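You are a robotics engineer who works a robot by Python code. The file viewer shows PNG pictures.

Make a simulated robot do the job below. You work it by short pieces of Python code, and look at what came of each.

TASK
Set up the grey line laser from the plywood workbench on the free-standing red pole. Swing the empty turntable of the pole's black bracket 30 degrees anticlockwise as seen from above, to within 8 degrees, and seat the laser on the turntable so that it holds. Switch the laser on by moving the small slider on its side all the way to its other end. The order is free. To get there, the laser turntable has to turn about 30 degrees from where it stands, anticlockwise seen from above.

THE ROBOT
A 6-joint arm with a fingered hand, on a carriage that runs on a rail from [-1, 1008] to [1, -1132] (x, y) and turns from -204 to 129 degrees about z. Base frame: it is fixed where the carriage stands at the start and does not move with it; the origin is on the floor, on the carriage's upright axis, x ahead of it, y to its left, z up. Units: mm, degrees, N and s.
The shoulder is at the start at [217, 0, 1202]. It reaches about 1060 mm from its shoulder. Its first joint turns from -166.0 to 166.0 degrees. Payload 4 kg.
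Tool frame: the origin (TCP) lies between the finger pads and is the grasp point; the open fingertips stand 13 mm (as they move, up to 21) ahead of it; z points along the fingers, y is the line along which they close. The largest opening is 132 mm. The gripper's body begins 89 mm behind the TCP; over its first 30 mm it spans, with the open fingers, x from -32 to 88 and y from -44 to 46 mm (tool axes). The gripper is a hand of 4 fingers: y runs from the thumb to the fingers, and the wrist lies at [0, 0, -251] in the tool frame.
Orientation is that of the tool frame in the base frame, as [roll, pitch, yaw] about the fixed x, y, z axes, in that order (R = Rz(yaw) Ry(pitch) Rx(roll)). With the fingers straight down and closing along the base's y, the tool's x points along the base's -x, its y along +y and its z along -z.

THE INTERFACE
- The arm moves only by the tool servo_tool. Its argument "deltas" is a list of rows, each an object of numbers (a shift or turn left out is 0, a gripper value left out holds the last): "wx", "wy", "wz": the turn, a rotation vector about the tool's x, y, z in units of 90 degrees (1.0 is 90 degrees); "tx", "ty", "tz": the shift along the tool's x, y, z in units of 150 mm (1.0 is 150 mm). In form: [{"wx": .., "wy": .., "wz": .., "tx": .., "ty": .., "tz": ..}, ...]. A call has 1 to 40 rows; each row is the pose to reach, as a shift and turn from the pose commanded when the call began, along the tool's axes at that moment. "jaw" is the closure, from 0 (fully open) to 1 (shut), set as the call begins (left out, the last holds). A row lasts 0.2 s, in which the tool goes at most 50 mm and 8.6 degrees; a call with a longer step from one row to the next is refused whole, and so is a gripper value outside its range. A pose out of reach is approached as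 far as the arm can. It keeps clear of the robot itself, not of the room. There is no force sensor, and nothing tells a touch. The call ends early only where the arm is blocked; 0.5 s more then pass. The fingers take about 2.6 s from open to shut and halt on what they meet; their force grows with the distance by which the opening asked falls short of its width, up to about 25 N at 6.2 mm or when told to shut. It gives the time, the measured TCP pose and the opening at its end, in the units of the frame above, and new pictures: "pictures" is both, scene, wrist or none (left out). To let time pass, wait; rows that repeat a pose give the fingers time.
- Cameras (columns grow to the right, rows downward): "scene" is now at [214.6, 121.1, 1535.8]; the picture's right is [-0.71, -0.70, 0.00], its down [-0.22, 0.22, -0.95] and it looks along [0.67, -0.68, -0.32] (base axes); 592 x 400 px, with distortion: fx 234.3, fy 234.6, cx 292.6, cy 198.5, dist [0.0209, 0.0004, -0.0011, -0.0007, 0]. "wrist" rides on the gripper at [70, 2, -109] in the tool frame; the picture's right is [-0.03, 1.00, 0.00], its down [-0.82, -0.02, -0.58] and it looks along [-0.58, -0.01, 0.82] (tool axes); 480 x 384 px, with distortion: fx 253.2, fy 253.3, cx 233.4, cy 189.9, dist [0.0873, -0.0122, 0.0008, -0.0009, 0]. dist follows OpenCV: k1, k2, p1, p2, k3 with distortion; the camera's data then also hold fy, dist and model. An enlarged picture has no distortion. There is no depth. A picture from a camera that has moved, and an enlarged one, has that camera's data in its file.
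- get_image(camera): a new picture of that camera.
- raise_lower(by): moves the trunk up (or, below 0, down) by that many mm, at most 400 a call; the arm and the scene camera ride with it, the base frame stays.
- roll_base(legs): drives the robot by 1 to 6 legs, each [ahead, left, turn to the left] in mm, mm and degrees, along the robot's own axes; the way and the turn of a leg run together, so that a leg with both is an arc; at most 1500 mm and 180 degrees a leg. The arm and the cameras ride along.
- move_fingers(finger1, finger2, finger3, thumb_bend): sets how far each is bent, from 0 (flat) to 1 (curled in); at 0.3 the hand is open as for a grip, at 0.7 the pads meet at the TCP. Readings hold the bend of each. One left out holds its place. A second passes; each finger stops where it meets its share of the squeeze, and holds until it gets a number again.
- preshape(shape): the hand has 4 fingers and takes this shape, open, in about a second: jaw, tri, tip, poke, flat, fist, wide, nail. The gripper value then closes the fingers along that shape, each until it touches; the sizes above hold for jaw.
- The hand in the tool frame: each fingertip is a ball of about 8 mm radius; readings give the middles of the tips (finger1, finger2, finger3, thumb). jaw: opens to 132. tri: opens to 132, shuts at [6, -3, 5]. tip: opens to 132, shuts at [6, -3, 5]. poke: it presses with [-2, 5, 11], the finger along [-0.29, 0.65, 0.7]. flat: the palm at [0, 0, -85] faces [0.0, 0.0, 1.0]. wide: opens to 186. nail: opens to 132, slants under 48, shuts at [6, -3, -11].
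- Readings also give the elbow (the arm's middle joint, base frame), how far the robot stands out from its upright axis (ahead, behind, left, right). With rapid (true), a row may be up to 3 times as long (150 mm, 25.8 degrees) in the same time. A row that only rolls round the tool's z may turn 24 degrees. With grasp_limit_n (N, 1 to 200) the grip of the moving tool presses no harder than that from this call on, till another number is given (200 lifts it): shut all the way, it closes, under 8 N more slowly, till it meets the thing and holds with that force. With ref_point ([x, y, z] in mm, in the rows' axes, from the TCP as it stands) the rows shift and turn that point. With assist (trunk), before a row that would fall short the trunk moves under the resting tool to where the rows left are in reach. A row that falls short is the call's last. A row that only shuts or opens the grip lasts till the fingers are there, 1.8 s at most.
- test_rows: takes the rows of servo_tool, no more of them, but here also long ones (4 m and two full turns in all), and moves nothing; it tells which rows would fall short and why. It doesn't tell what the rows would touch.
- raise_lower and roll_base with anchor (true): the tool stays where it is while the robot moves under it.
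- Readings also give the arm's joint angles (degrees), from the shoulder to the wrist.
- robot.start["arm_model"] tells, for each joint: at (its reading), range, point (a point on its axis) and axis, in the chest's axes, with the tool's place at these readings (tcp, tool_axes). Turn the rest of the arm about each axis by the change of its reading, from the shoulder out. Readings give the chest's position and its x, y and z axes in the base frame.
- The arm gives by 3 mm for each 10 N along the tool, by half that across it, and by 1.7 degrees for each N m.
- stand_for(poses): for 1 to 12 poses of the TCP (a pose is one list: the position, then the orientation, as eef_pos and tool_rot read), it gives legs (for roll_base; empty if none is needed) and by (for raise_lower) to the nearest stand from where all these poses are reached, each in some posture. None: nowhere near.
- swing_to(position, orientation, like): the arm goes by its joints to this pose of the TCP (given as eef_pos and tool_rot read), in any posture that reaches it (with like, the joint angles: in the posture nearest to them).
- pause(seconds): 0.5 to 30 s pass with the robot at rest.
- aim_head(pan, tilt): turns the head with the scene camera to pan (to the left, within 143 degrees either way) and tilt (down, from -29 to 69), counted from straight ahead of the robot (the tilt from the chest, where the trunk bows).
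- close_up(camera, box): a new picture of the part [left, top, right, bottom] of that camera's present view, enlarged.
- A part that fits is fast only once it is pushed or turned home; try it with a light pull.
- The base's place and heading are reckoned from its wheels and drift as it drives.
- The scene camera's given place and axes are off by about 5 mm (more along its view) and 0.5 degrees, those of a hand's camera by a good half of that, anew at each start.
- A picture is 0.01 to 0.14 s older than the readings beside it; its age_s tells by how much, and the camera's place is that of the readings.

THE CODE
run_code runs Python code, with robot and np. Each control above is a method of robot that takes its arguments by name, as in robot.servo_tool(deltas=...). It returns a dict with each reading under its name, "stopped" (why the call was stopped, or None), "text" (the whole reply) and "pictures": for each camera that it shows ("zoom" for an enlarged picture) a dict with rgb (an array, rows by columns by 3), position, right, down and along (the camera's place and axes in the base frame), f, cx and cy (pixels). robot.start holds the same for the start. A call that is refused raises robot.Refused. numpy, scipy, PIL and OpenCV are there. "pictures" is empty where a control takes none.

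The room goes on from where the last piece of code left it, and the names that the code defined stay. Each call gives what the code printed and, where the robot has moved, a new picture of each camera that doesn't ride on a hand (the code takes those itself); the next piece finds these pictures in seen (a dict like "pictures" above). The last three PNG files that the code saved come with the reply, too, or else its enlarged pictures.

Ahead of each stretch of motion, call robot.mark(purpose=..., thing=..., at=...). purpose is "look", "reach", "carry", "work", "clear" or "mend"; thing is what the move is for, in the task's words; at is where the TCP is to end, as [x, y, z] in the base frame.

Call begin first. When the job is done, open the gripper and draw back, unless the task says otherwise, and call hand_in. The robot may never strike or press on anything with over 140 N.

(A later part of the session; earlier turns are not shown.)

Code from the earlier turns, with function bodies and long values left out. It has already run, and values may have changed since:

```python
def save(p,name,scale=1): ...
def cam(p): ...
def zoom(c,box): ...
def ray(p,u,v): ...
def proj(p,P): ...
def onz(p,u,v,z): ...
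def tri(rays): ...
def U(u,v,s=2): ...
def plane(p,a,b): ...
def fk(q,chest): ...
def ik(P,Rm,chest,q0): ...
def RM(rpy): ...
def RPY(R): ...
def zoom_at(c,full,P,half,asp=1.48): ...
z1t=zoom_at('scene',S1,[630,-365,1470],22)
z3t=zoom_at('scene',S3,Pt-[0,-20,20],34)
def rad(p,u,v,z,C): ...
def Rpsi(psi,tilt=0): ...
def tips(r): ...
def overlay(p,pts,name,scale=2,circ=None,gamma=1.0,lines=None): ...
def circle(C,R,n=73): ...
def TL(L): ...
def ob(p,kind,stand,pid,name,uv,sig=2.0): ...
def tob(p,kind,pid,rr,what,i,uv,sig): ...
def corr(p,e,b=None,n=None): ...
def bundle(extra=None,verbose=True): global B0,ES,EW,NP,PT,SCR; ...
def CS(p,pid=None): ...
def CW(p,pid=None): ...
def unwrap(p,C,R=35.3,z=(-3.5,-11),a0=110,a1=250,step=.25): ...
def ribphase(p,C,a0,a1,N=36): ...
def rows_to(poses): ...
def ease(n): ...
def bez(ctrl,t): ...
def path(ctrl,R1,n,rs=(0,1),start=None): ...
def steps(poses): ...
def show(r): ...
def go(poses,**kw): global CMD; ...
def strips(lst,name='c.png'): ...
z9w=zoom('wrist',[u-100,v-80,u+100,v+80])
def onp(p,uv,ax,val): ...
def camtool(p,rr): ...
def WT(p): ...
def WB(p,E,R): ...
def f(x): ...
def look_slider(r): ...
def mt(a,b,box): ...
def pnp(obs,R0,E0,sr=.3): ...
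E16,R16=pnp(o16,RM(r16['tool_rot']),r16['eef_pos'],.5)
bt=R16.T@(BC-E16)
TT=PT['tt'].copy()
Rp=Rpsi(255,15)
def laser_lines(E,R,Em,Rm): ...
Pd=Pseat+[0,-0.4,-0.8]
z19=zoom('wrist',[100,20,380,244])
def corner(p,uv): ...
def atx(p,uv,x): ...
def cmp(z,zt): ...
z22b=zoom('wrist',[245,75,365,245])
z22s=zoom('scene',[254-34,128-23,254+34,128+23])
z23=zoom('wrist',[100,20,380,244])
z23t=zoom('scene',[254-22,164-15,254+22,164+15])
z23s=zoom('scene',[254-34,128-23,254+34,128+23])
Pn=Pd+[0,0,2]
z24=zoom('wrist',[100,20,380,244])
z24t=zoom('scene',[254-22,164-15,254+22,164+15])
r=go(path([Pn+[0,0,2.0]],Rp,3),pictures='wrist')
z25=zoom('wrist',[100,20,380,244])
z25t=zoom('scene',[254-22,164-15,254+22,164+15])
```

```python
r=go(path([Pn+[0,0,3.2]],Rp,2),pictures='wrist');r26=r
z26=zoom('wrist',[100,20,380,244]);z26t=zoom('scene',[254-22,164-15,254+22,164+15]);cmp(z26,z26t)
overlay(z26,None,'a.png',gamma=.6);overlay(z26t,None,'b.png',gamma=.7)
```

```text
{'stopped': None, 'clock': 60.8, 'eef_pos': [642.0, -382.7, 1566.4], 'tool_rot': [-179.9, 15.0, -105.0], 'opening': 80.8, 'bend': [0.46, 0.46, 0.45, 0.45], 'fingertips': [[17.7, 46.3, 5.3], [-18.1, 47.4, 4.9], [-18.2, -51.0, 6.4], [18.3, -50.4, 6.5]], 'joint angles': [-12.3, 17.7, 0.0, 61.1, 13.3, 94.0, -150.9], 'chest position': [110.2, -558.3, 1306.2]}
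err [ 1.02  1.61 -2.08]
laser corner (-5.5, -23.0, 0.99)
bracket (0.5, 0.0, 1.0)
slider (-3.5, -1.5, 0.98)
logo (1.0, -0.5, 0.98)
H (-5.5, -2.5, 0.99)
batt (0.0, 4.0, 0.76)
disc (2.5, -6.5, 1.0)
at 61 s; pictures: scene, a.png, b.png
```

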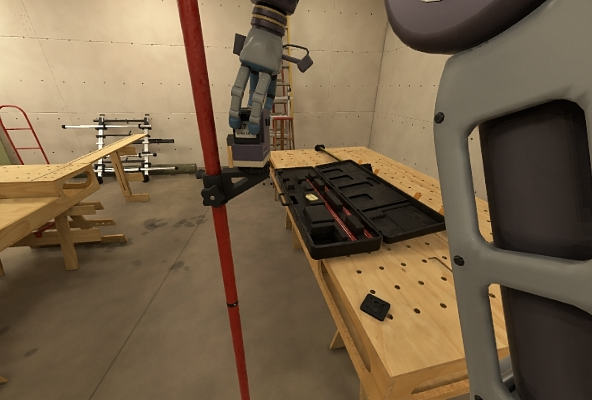

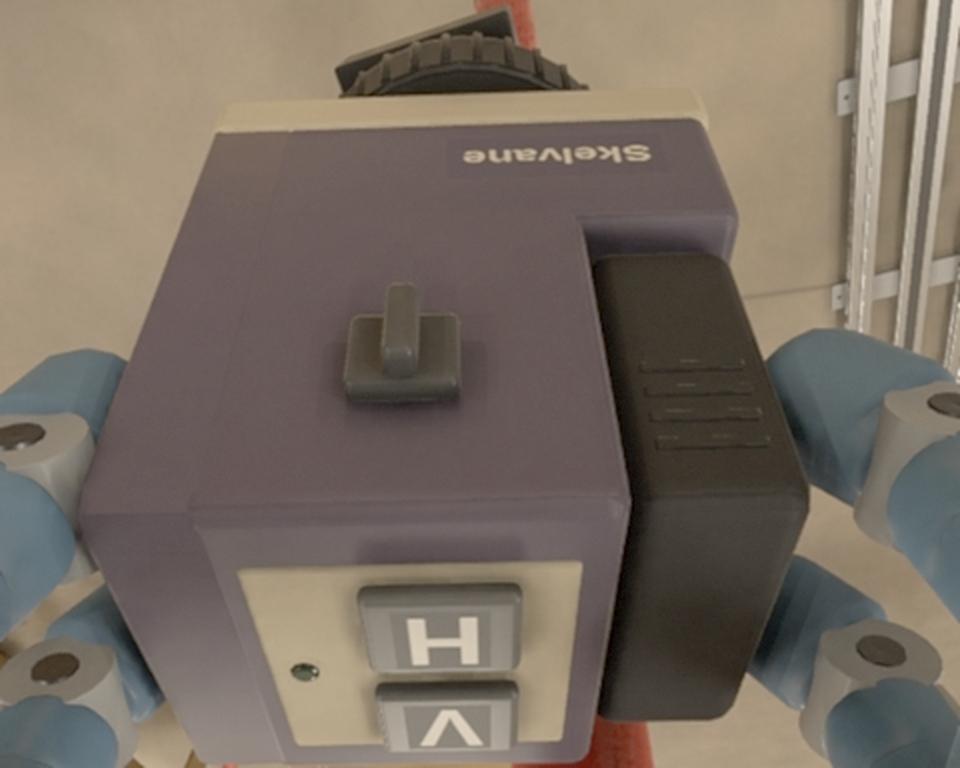

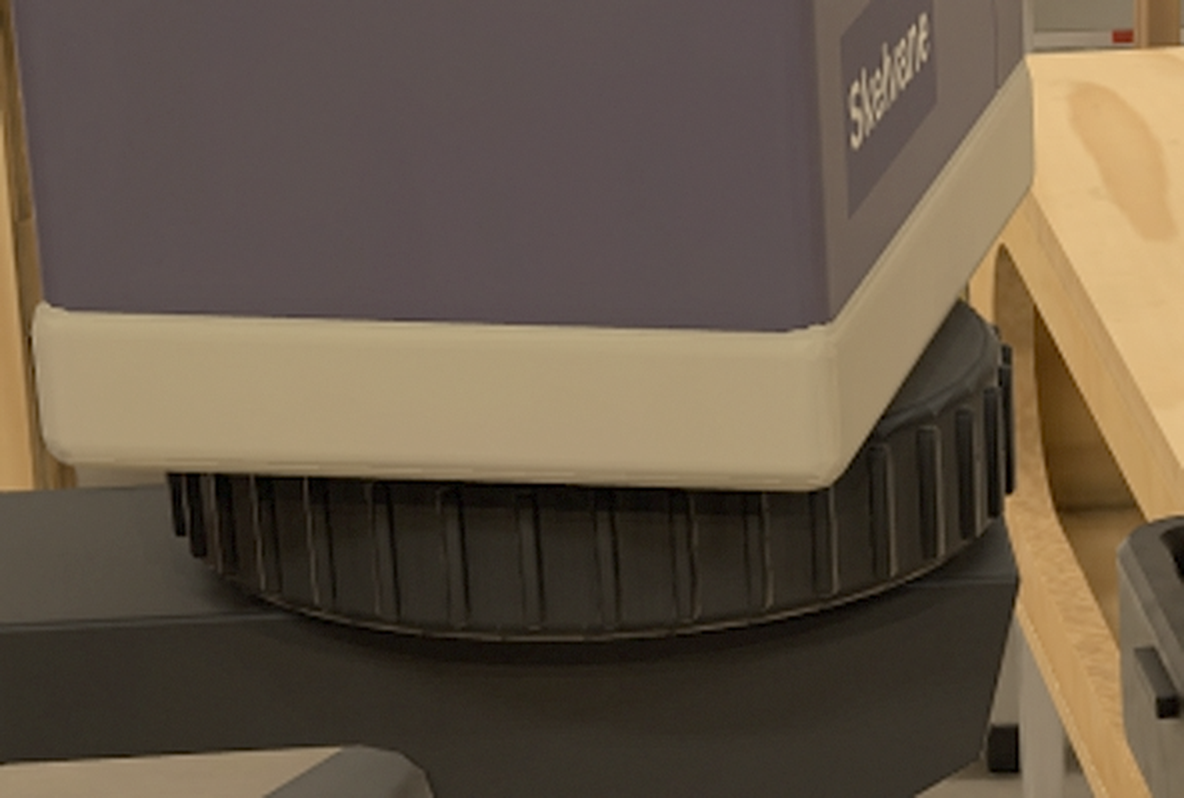

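```python
Pf=Pn+[0,0,-5.0]
robot.mark(purpose='work',thing='line laser (press it home on the turntable)',at=Pf.tolist())
r=go(path([Pf],Rp,5)+[(Pf,Rp)],jaw=1.0,grasp_limit_n=14,pictures='wrist');r27=r
z27=zoom('wrist',[100,20,380,244]);z27t=zoom('scene',[254-22,164-15,254+22,164+15]);cmp(z27,z27t)
overlay(z27,None,'a.png',gamma=.6);overlay(z27t,None,'b.png',gamma=.7)
```

```text
{'stopped': None, 'clock': 62.1, 'eef_pos': [640.8, -384.7, 1565.4], 'tool_rot': [-179.8, 15.2, -105.0], 'opening': 79.9, 'bend': [0.47, 0.47, 0.45, 0.45], 'fingertips': [[17.7, 46.3, 5.3], [-18.1, 47.4, 4.9], [-18.0, -49.6, 4.3], [18.2, -50.4, 5.0]], 'joint angles': [-12.2, 17.2, 0.0, 62.1, 13.4, 93.2, -151.2], 'chest position': [109.9, -558.4, 1306.3]}
err [-0.18 -0.39  5.12]
laser corner (-1.5, 1.0, 1.0)
bracket (0.0, 0.5, 1.0)
slider (-4.0, 2.0, 0.98)
logo (1.5, 1.5, 0.98)
H (-6.5, 2.5, 0.99)
batt (-1.0, 2.5, 0.86)
disc (1.0, 0.0, 1.0)
at 62 s; pictures: scene, a.png, b.png
```

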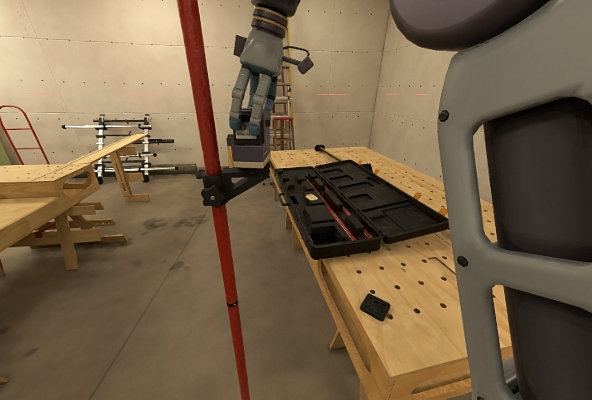

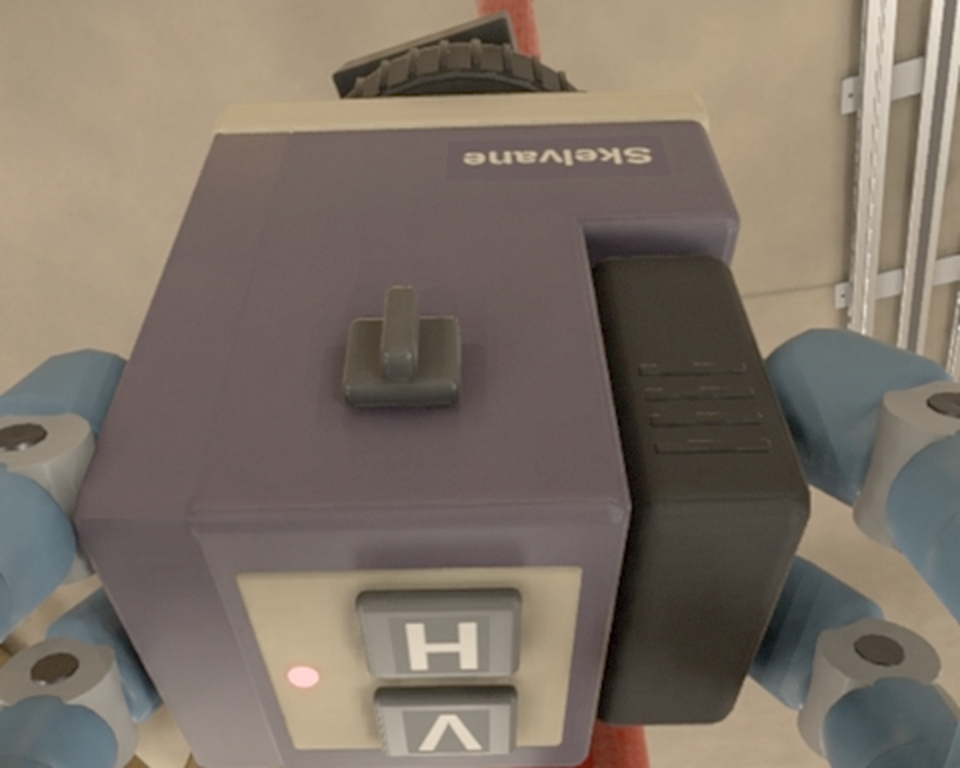

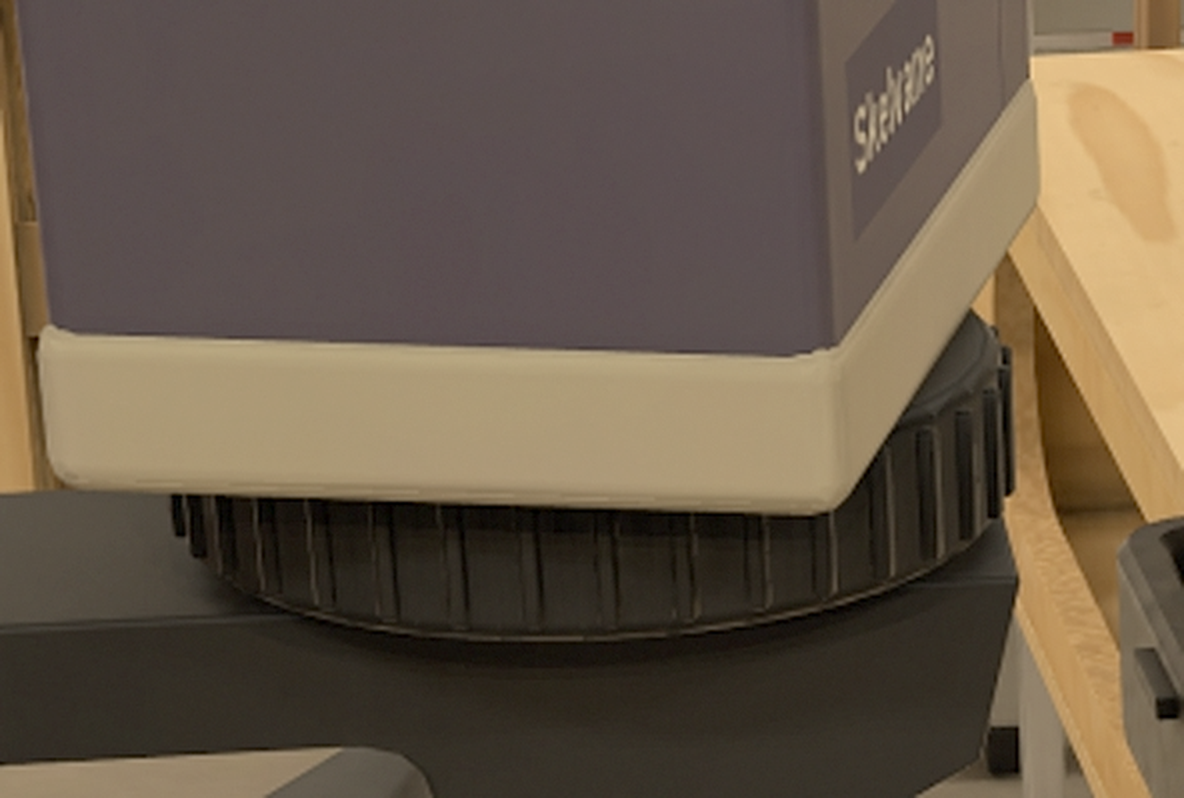

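```python
robot.mark(purpose='work',thing='line laser (light pull to check its seat)',at=(Pn+[0,0,3.2]).tolist())
r=go(path([Pn+[0,0,3.2]],Rp,6),jaw=1.0,grasp_limit_n=10,pictures='wrist');r28=r
z28=zoom('wrist',[100,20,380,244]);z28t=zoom('scene',[254-22,164-15,254+22,164+15]);cmp(z28,z28t)
overlay(z28,None,'a.png',gamma=.6);overlay(z28t,None,'b.png',gamma=.7)
```

```text
{'stopped': None, 'clock': 63.5, 'eef_pos': [642.4, -384.3, 1566.9], 'tool_rot': [-179.9, 15.1, -104.9], 'opening': 80.6, 'bend': [0.46, 0.46, 0.45, 0.45], 'fingertips': [[17.7, 46.3, 5.3], [-18.1, 47.4, 4.9], [-18.0, -49.6, 4.3], [18.2, -50.4, 5.0]], 'joint angles': [-12.2, 17.6, 0.0, 61.2, 13.3, 94.0, -150.9], 'chest position': [110.2, -558.3, 1306.2]}
err [ 1.42  0.01 -1.58]
laser corner (-2.0, -18.5, 1.0)
bracket (0.5, 0.0, 1.0)
slider (-3.0, -1.5, 0.98)
logo (0.5, -0.5, 0.98)
H (-4.5, -2.0, 0.99)
batt (0.0, 3.5, 0.77)
disc (2.0, -4.5, 1.0)
at 64 s; pictures: scene, a.png, b.png
```

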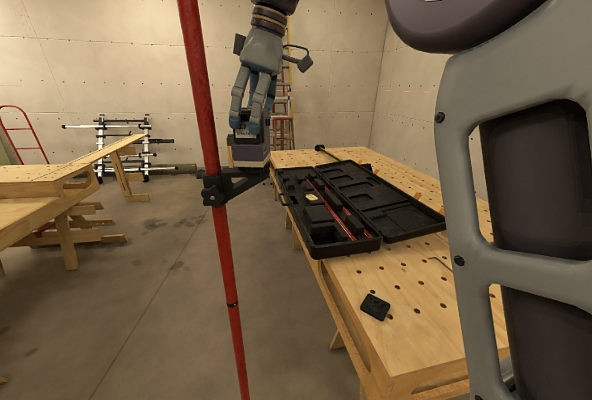

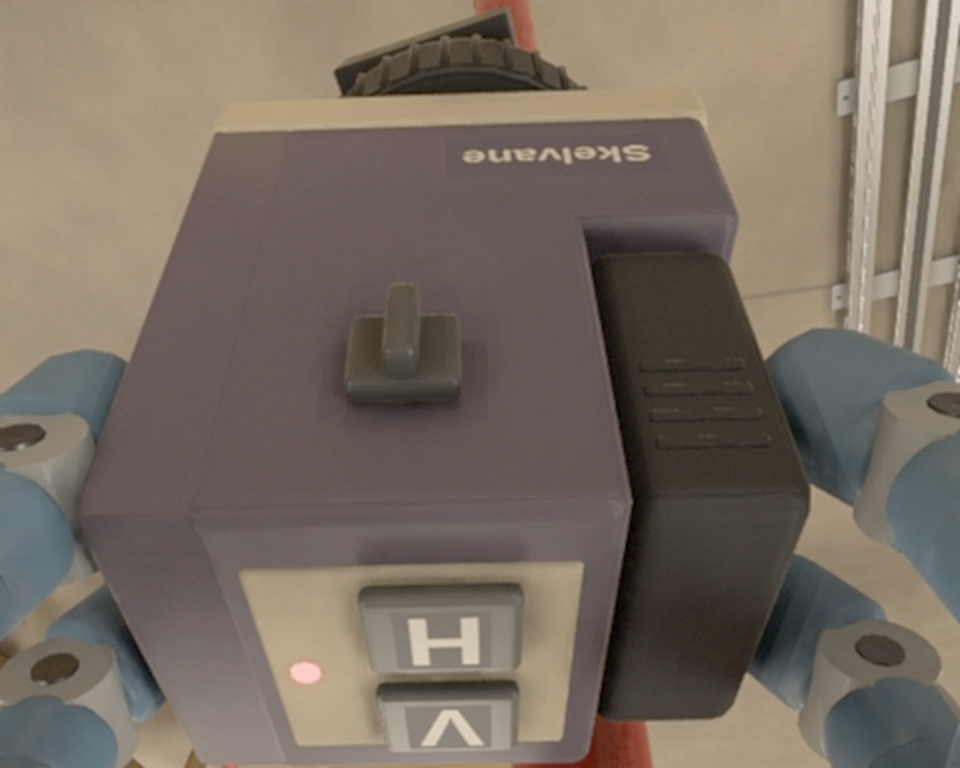

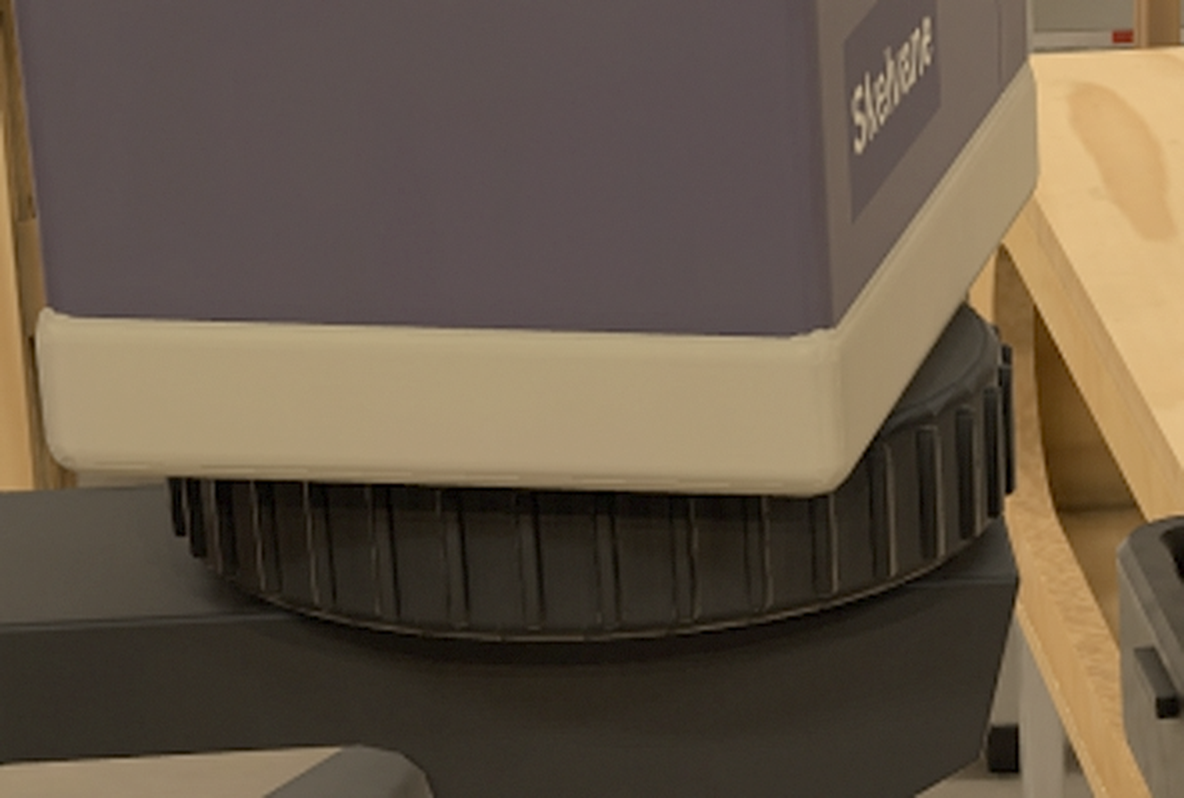

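```python
C0=Pn+Rp@bt;print(C0)
o1,n1=plane(corr(z1t,ES,B0,NP['S1']),U(248,10),U(262,450));o2,n2=plane(CS(z3t,'S3'),U(166,10),U(221,400))
POLE=np.linalg.solve([n1[:2],n2[:2]],[n1@o1-n1[2]*1540,n2@o2-n2[2]*1540]);print(POLE)
def clear(P,R,ytip):
    out=[]
    for sx in(1,-1):
      for sy in(1,-1):
        pts=np.array([[18*sx,ytip*sy,5],[18*sx,(ytip+11)*sy,-14],[18*sx,68*sy,-48],[18*sx,36*sy,-85]])@R.T+P
        out.append(np.hypot(*(pts[:,:2]-POLE).T)-16-10)
    pl=np.array([[-52,y,z] for y in(-25,25) for z in(-105,-140)])@R.T+P
    return np.min(out,0),(np.hypot(*(pl[:,:2]-POLE).T)-16).min()
for psi in(255,220,215,213,210):
    R=Rpsi(psi,15);P=C0-R@bt;print(psi,P,clear(P,R,48),clear(P,R,55))
R2=Rpsi(213,15);P2=C0-R2@bt
def about(C,psi): R=Rpsi(psi,15);return (np.array(C)-R@bt,R)
es=ease(16)
ps=[]
for e in es:
    h=3.2+(5.0-3.2)*e+30*np.sin(np.pi*e)**0.8
    a=np.clip((e-0.08)/0.8,0,1);a=a*a*(3-2*a)*.5+.5*a
    ps.append(about(C0+[0,0,h],255-42*a))
print(steps(ps),[round(p[0][2],1) for p in ps]);print(robot.test_rows(deltas=rows_to(ps))['text'])
```

```text
[ 641.29 -383.46 1481.73]
[ 639.93 -296.11]
255 [ 640.98 -384.31 1565.28] (array([44.5 , 53.36, 65.34, 64.35]), np.float64(45.877359163053484)) (array([47.2 , 56.7 , 65.34, 64.35]), np.float64(45.877359163053484))
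220 [ 640.55 -383.98 1565.28] (array([16.21, 17.13, 25.04, 42.41]), np.float64(37.94439722277051)) (array([13.43, 16.27, 25.04, 42.41]), np.float64(37.94439722277051))
215 [ 640.51 -383.92 1565.28] (array([13.52, 12.48, 19.12, 39.46]), np.float64(38.34227285797619)) (array([ 9.66, 10.66, 19.12, 39.46]), np.float64(38.34227285797619))
213 [ 640.49 -383.89 1565.28] (array([12.64, 10.73, 16.78, 38.31]), np.float64(38.61408864228378)) (array([ 8.33,  8.49, 16.78, 38.31]), np.float64(38.61408864228378))
210 [ 640.47 -383.85 1565.28] (array([11.53,  8.29, 13.31, 36.65]), np.float64(39.13876491167309)) (array([ 6.59,  5.35, 13.31, 36.65]), np.float64(39.13876491167309))
(np.float64(5.52685058546019), np.float64(6.2250260762616545)) [np.float64(1570.4), np.float64(1574.3), np.float64(1579.3), np.float64(1584.8), np.float64(1590.3), np.float64(1594.9), np.float64(1598.1), np.float64(1599.4), np.float64(1598.5), np.float64(1595.6), np.float64(1591.2), np.float64(1586.1), np.float64(1580.8), np.float64(1576.0), np.float64(1572.2), np.float64(1570.3)]
every row is in reach
fingertips at the last pose, as now bent (base frame): [[601.0, -353.0, 1561.0], [630.0, -334.0, 1570.0], [683.0, -416.0, 1570.0], [654.0, -435.0, 1561.0]]
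at 64 s; pictures: scene
```

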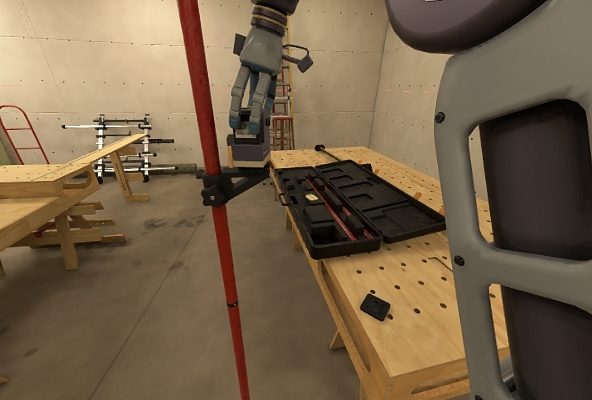

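```python
robot.mark(purpose='mend',thing='line laser (seat it afresh on the turntable)',at=P2.tolist())
r=go(ps,pictures='wrist');r29=r
z29=zoom('wrist',[100,20,380,244]);z29t=zoom('scene',[254-30,160-20,254+30,160+20]);z29s=zoom('scene',[245-60,135-40,245+60,135+40])
overlay(z29,None,'a.png',gamma=.6)
overlay(CS(z29t,'S3'),None,'b.png',gamma=.7,lines=laser_lines(np.array(r['eef_pos']),RM(r['tool_rot']),E16,R16)+[circle(TT,24)]);overlay(z29s,None,'c.png',gamma=.7)
for n,b in[('slider',(335,275,475,415)),('logo',(450,135,660,180)),('H',(360,580,535,680))]: print(n,mt(z19,z29,b))
```

```text
{'stopped': None, 'clock': 66.9, 'eef_pos': [639.8, -385.1, 1571.0], 'tool_rot': [-179.9, 15.0, -146.9], 'opening': 80.6, 'bend': [0.46, 0.46, 0.45, 0.45], 'fingertips': [[17.7, 46.3, 5.3], [-18.1, 47.4, 4.9], [-18.0, -49.6, 4.3], [18.2, -50.4, 5.0]], 'joint angles': [-16.3, 12.7, 0.0, 67.5, 4.2, 85.3, -106.6], 'chest position': [110.2, -558.3, 1306.2]}
err [-0.69 -1.21  0.72]
slider (-3.5, -2.5, 0.93)
logo (0.0, -1.5, 0.99)
H (-5.0, -2.5, 0.96)
at 67 s; pictures: scene, a.png, b.png, c.png
```

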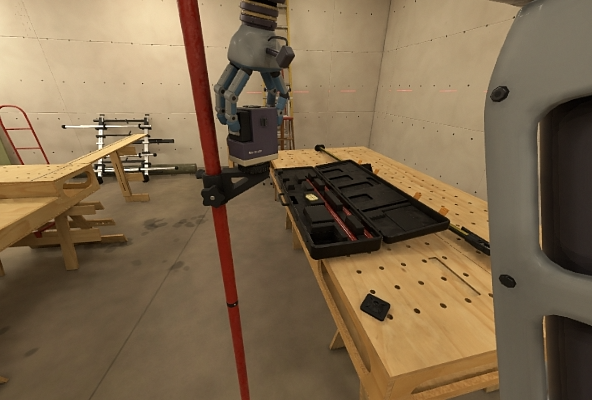

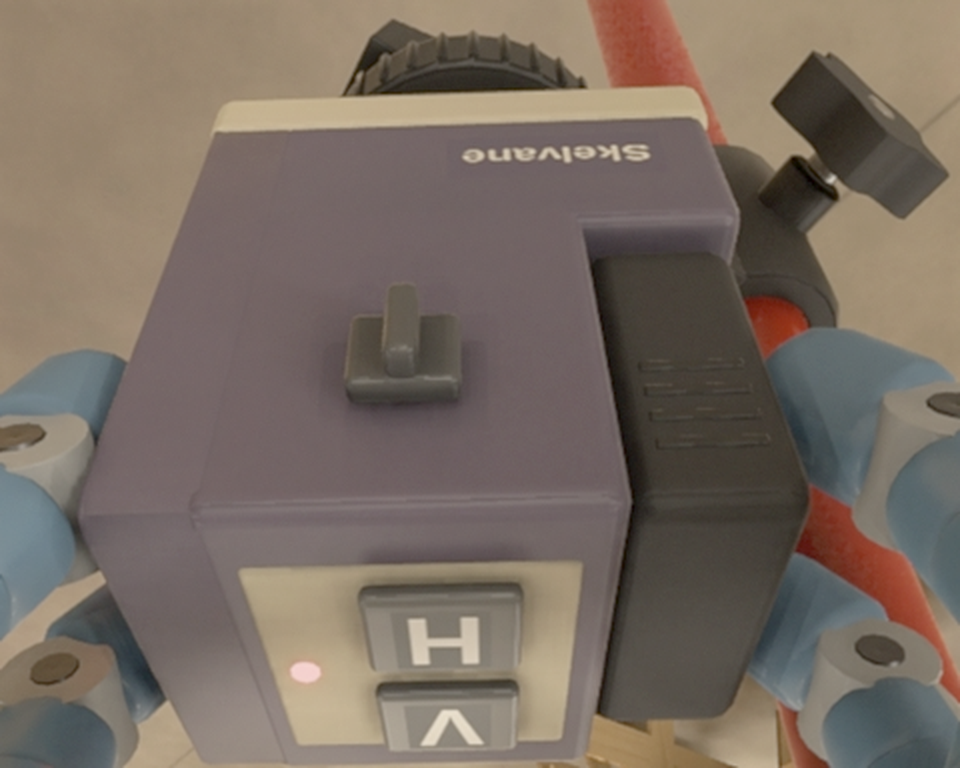

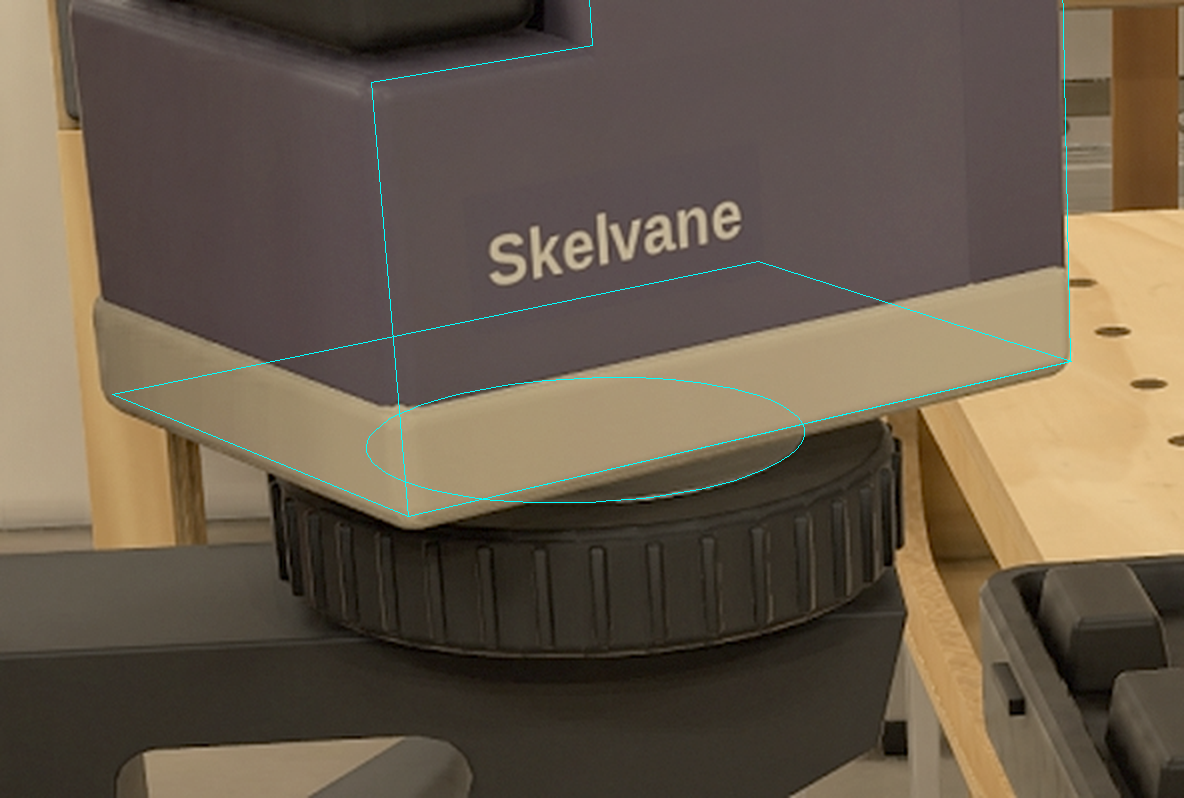

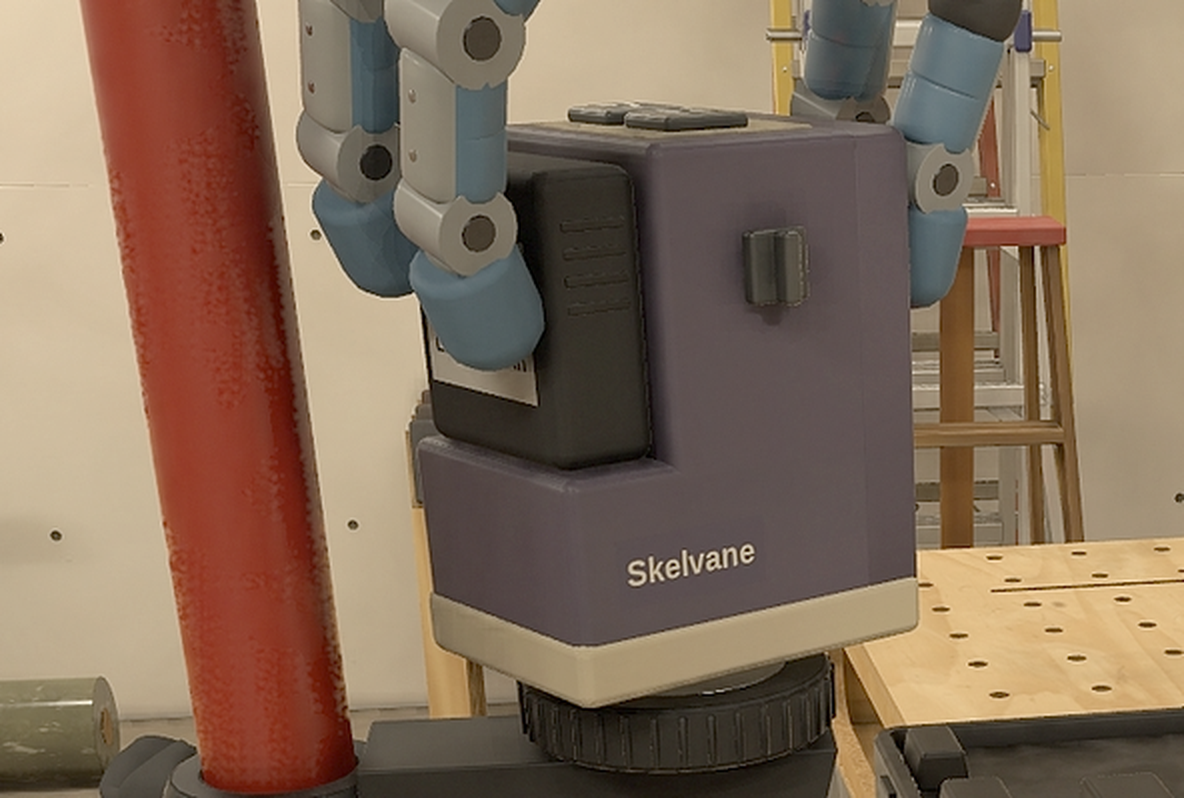

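```python
def at_h(h,n,psi=213,dxy=(0,0),**kw):
    P,R=about(C0+[dxy[0],dxy[1],h],psi)
    r=go(path([P],R,n),**kw)
    zt=zoom('scene',[254-30,160-20,254+30,160+20]);zw=zoom('wrist',[100,20,380,244])
    k=zt['f']*2/500
    out={n:mt(z29t,zt,b) for n,b in[('logo',(480,185,750,295)),('back',(340,380,470,440)),('front',(980,240,1080,300)),('bracket',(820,600,930,700)),('ribs',(420,570,760,665))]}
    print('h',h,'mm down:',{n:round(v[1]/k,2) for n,v in out.items()},'mm right:',{n:round(v[0]/k,2) for n,v in out.items()})
    print({n:mt(z29,zw,b) for n,b in[('logo',(450,135,660,180)),('H',(360,580,535,680)),('disc',(400,25,590,80))]})
    return r,zt,zw
r,z30t,z30=at_h(-0.3,4)
robot.mark(purpose='work',thing='line laser (light pull to check its seat)',at=(P2+[0,0,2.7]).tolist())
r,z31t,z31=at_h(2.7,4)
overlay(z30t,None,'a.png',gamma=.7);overlay(z31t,None,'b.png',gamma=.7);overlay(z31,None,'c.png',gamma=.7)
```

```text
{'stopped': None, 'clock': 67.9, 'eef_pos': [640.1, -383.8, 1565.4], 'tool_rot': [-179.8, 15.1, -146.9], 'opening': 80.6, 'bend': [0.46, 0.46, 0.45, 0.45], 'fingertips': [[17.7, 46.3, 5.3], [-18.1, 47.4, 4.9], [-18.0, -49.6, 4.3], [18.2, -50.4, 5.0]], 'joint angles': [-16.4, 12.6, 0.0, 68.5, 4.2, 84.4, -106.6], 'chest position': [110.1, -558.3, 1306.3]}
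err [-0.39  0.09  0.42]
h -0.3 mm down: {'logo': 4.91, 'back': 4.85, 'front': 4.48, 'bracket': 0.0, 'ribs': 0.0} mm right: {'logo': -0.7, 'back': -0.59, 'front': -0.92, 'bracket': 0.0, 'ribs': 0.0}
{'logo': (0.0, 0.0, 1.0), 'H': (0.0, 0.0, 1.0), 'disc': (-1.5, 4.0, 0.99)}
{'stopped': None, 'clock': 69.2, 'eef_pos': [640.5, -384.9, 1567.7], 'tool_rot': [-179.8, 15.1, -146.9], 'opening': 80.6, 'bend': [0.46, 0.46, 0.45, 0.45], 'fingertips': [[17.7, 46.3, 5.3], [-18.1, 47.4, 4.9], [-18.0, -49.6, 4.3], [18.2, -50.4, 5.0]], 'joint angles': [-16.3, 12.6, 0.0, 68.2, 4.2, 84.7, -106.6], 'chest position': [110.1, -558.3, 1306.3]}
err [ 0.01 -1.01 -0.28]
h 2.7 mm down: {'logo': 3.24, 'back': 3.24, 'front': 2.97, 'bracket': 0.05, 'ribs': 0.0} mm right: {'logo': -0.22, 'back': -0.11, 'front': -0.32, 'bracket': 0.0, 'ribs': 0.05}
{'logo': (0.0, 0.0, 1.0), 'H': (0.0, 0.0, 1.0), 'disc': (-1.5, 5.5, 1.0)}
at 69 s; pictures: scene, a.png, b.png, c.png
```

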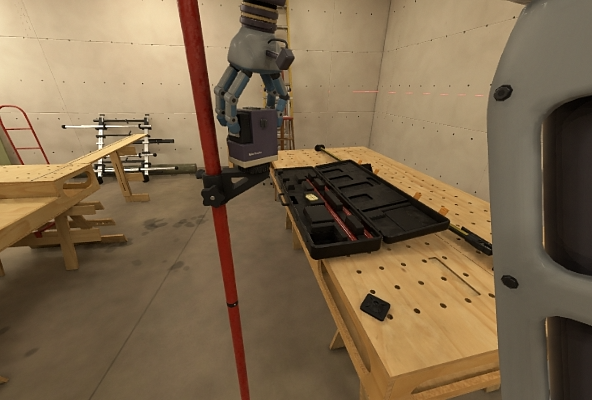

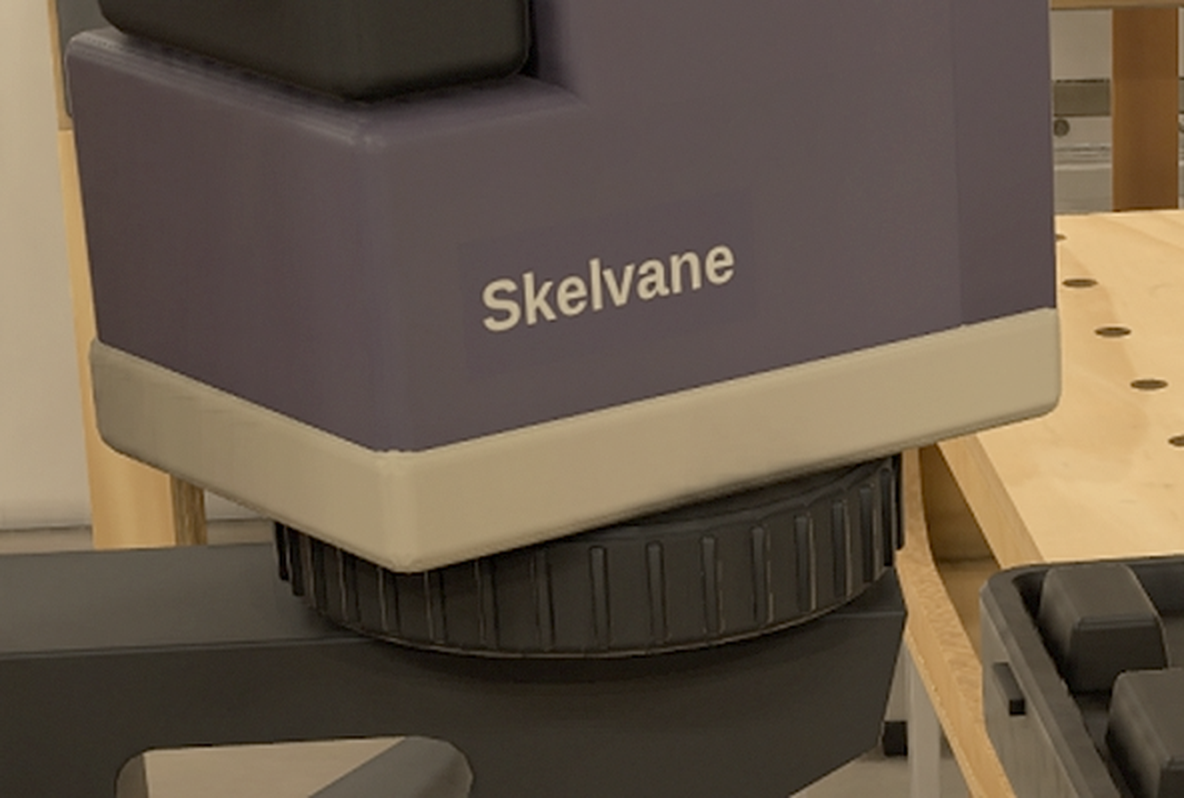

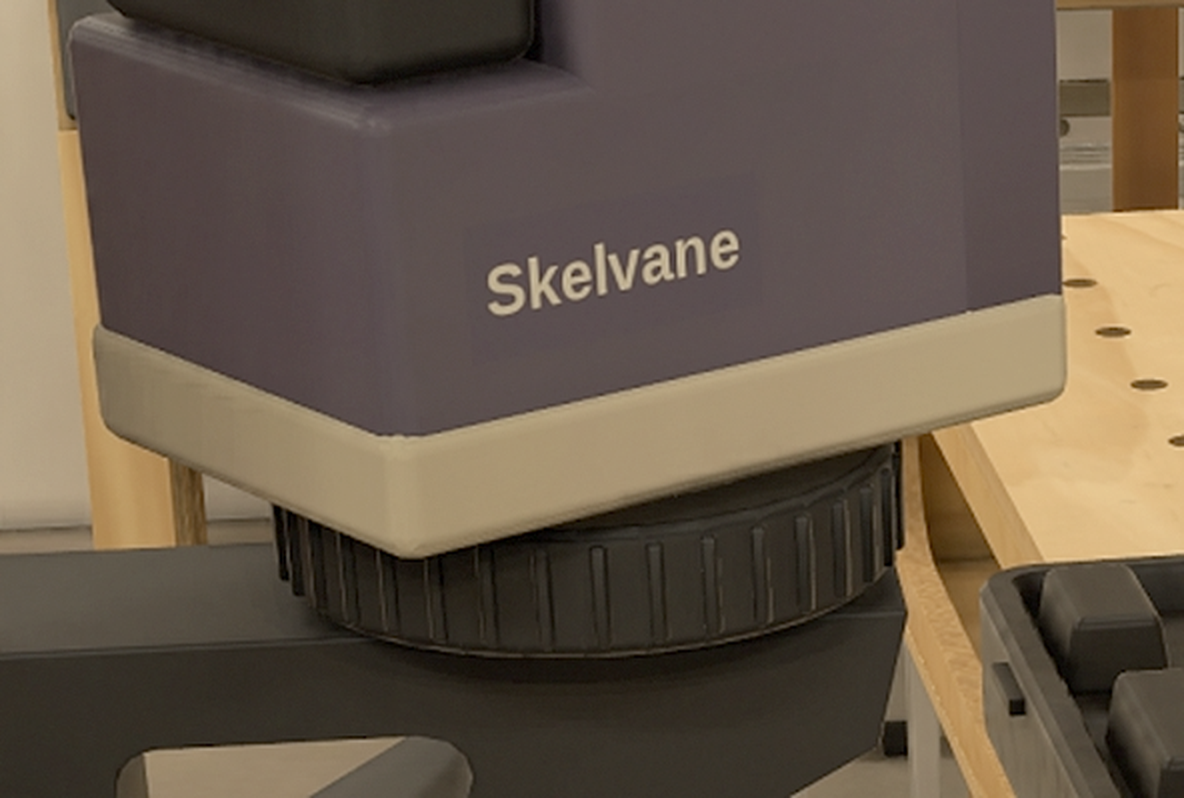

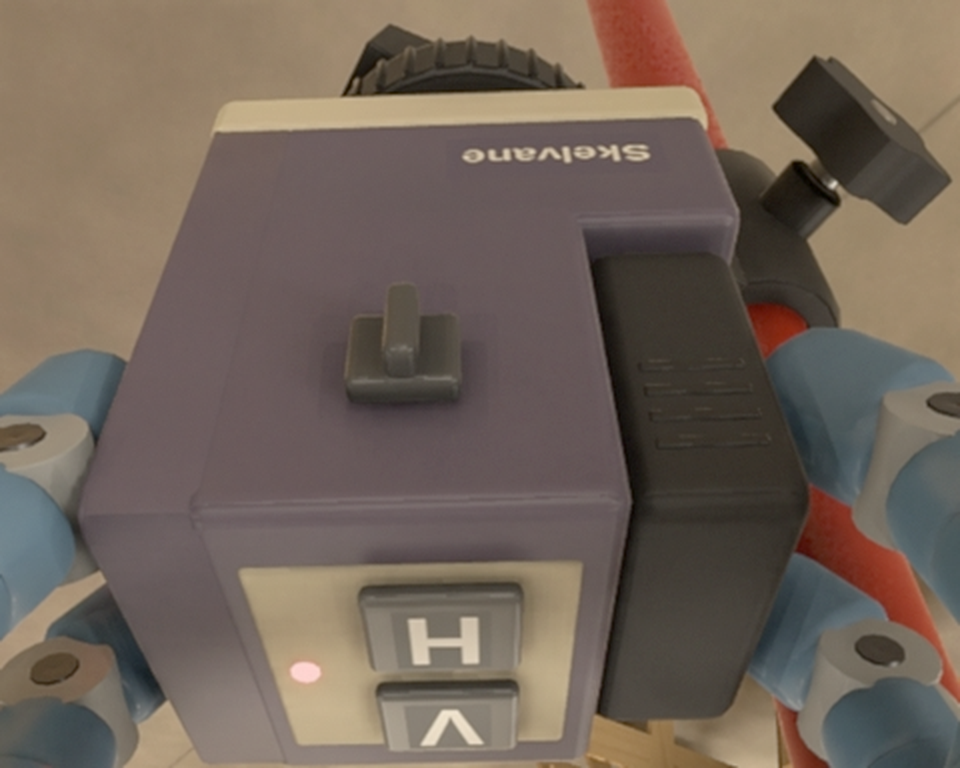

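```python
robot.mark(purpose='work',thing='line laser (press it home on the turntable)',at=(P2+[0,0,-6]).tolist())
r,z32t,z32=at_h(-6.0,7,jaw=1.0,grasp_limit_n=14)
overlay(z32t,None,'a.png',gamma=.7);overlay(z32,None,'b.png',gamma=.7)
```

```text
{'stopped': None, 'clock': 70.7, 'eef_pos': [640.2, -384.3, 1565.3], 'tool_rot': [-179.8, 15.4, -146.8], 'opening': 80.5, 'bend': [0.47, 0.47, 0.45, 0.45], 'fingertips': [[17.7, 46.3, 5.3], [-18.1, 47.4, 4.9], [-18.0, -49.6, 4.3], [18.2, -50.4, 5.0]], 'joint angles': [-16.3, 12.4, 0.0, 68.9, 4.3, 83.9, -106.7], 'chest position': [109.8, -558.4, 1306.3]}
err [-0.29 -0.41  6.02]
h -6.0 mm down: {'logo': 5.18, 'back': 5.07, 'front': 4.91, 'bracket': 0.05, 'ribs': 0.11} mm right: {'logo': -0.38, 'back': -0.27, 'front': -0.65, 'bracket': -0.05, 'ribs': 0.0}
{'logo': (0.5, 2.0, 0.99), 'H': (-1.5, 4.5, 0.99), 'disc': (0.5, 5.5, 0.99)}
at 71 s; pictures: scene, a.png, b.png
```

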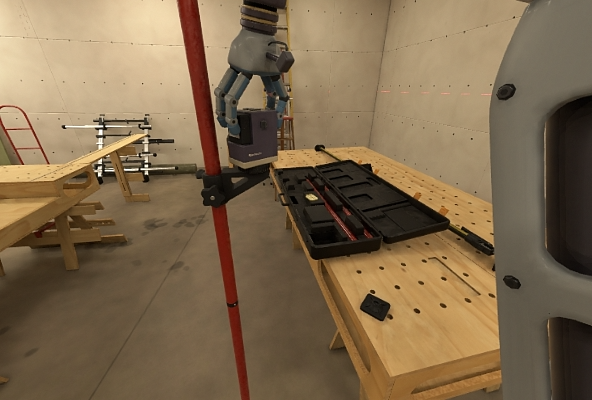

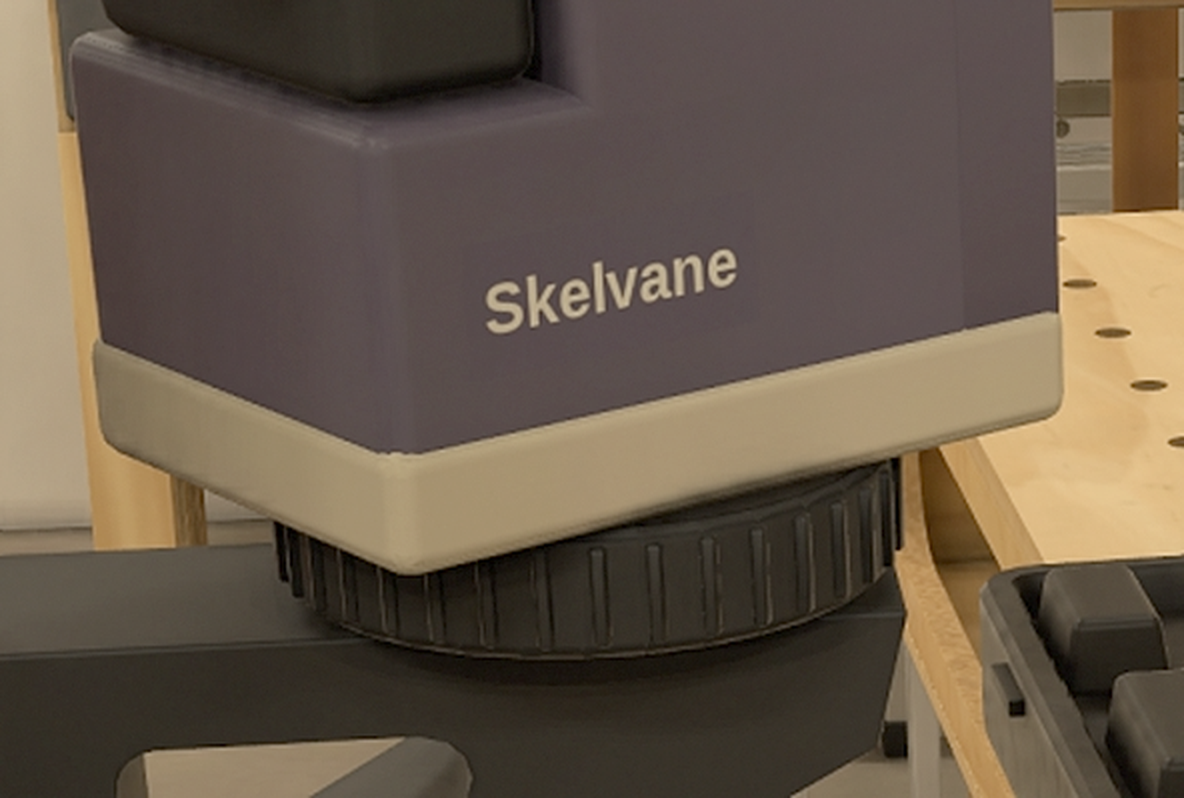

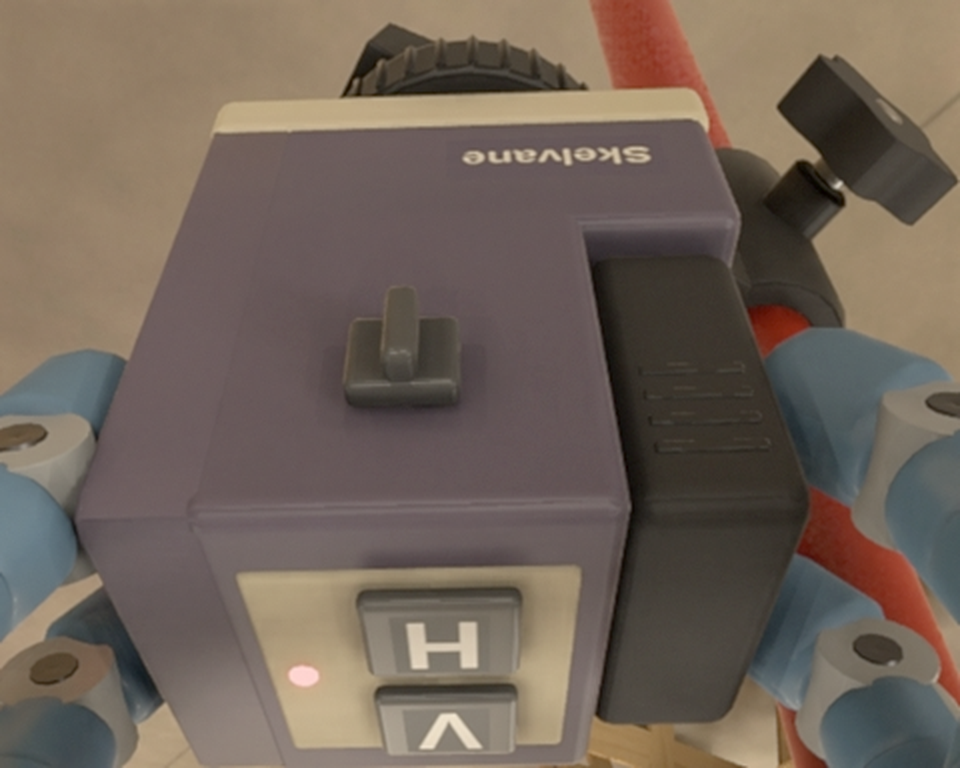

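```python
robot.mark(purpose='work',thing='line laser (light pull to check its seat)',at=(P2+[0,0,2.7]).tolist())
r,z33t,z33=at_h(2.7,8,jaw=1.0,grasp_limit_n=10)
overlay(z33t,None,'a.png',gamma=.7);overlay(z33,None,'b.png',gamma=.7)
```

```text
{'stopped': None, 'clock': 72.5, 'eef_pos': [640.1, -383.2, 1568.3], 'tool_rot': [-179.8, 15.1, -146.9], 'opening': 80.5, 'bend': [0.46, 0.46, 0.45, 0.45], 'fingertips': [[17.7, 46.3, 5.3], [-17.9, 47.0, 6.0], [-18.0, -49.6, 4.3], [18.2, -50.4, 5.0]], 'joint angles': [-16.4, 12.7, 0.0, 68.0, 4.2, 84.8, -106.5], 'chest position': [110.1, -558.3, 1306.2]}
err [-0.39  0.69  0.32]
h 2.7 mm down: {'logo': 3.02, 'back': 3.07, 'front': 2.75, 'bracket': 0.0, 'ribs': 0.0} mm right: {'logo': -0.81, 'back': -0.7, 'front': -0.81, 'bracket': 0.0, 'ribs': 0.05}
{'logo': (0.0, -0.5, 0.99), 'H': (0.5, 0.0, 1.0), 'disc': (-3.5, 2.0, 1.0)}
at 73 s; pictures: scene, a.png, b.png
```

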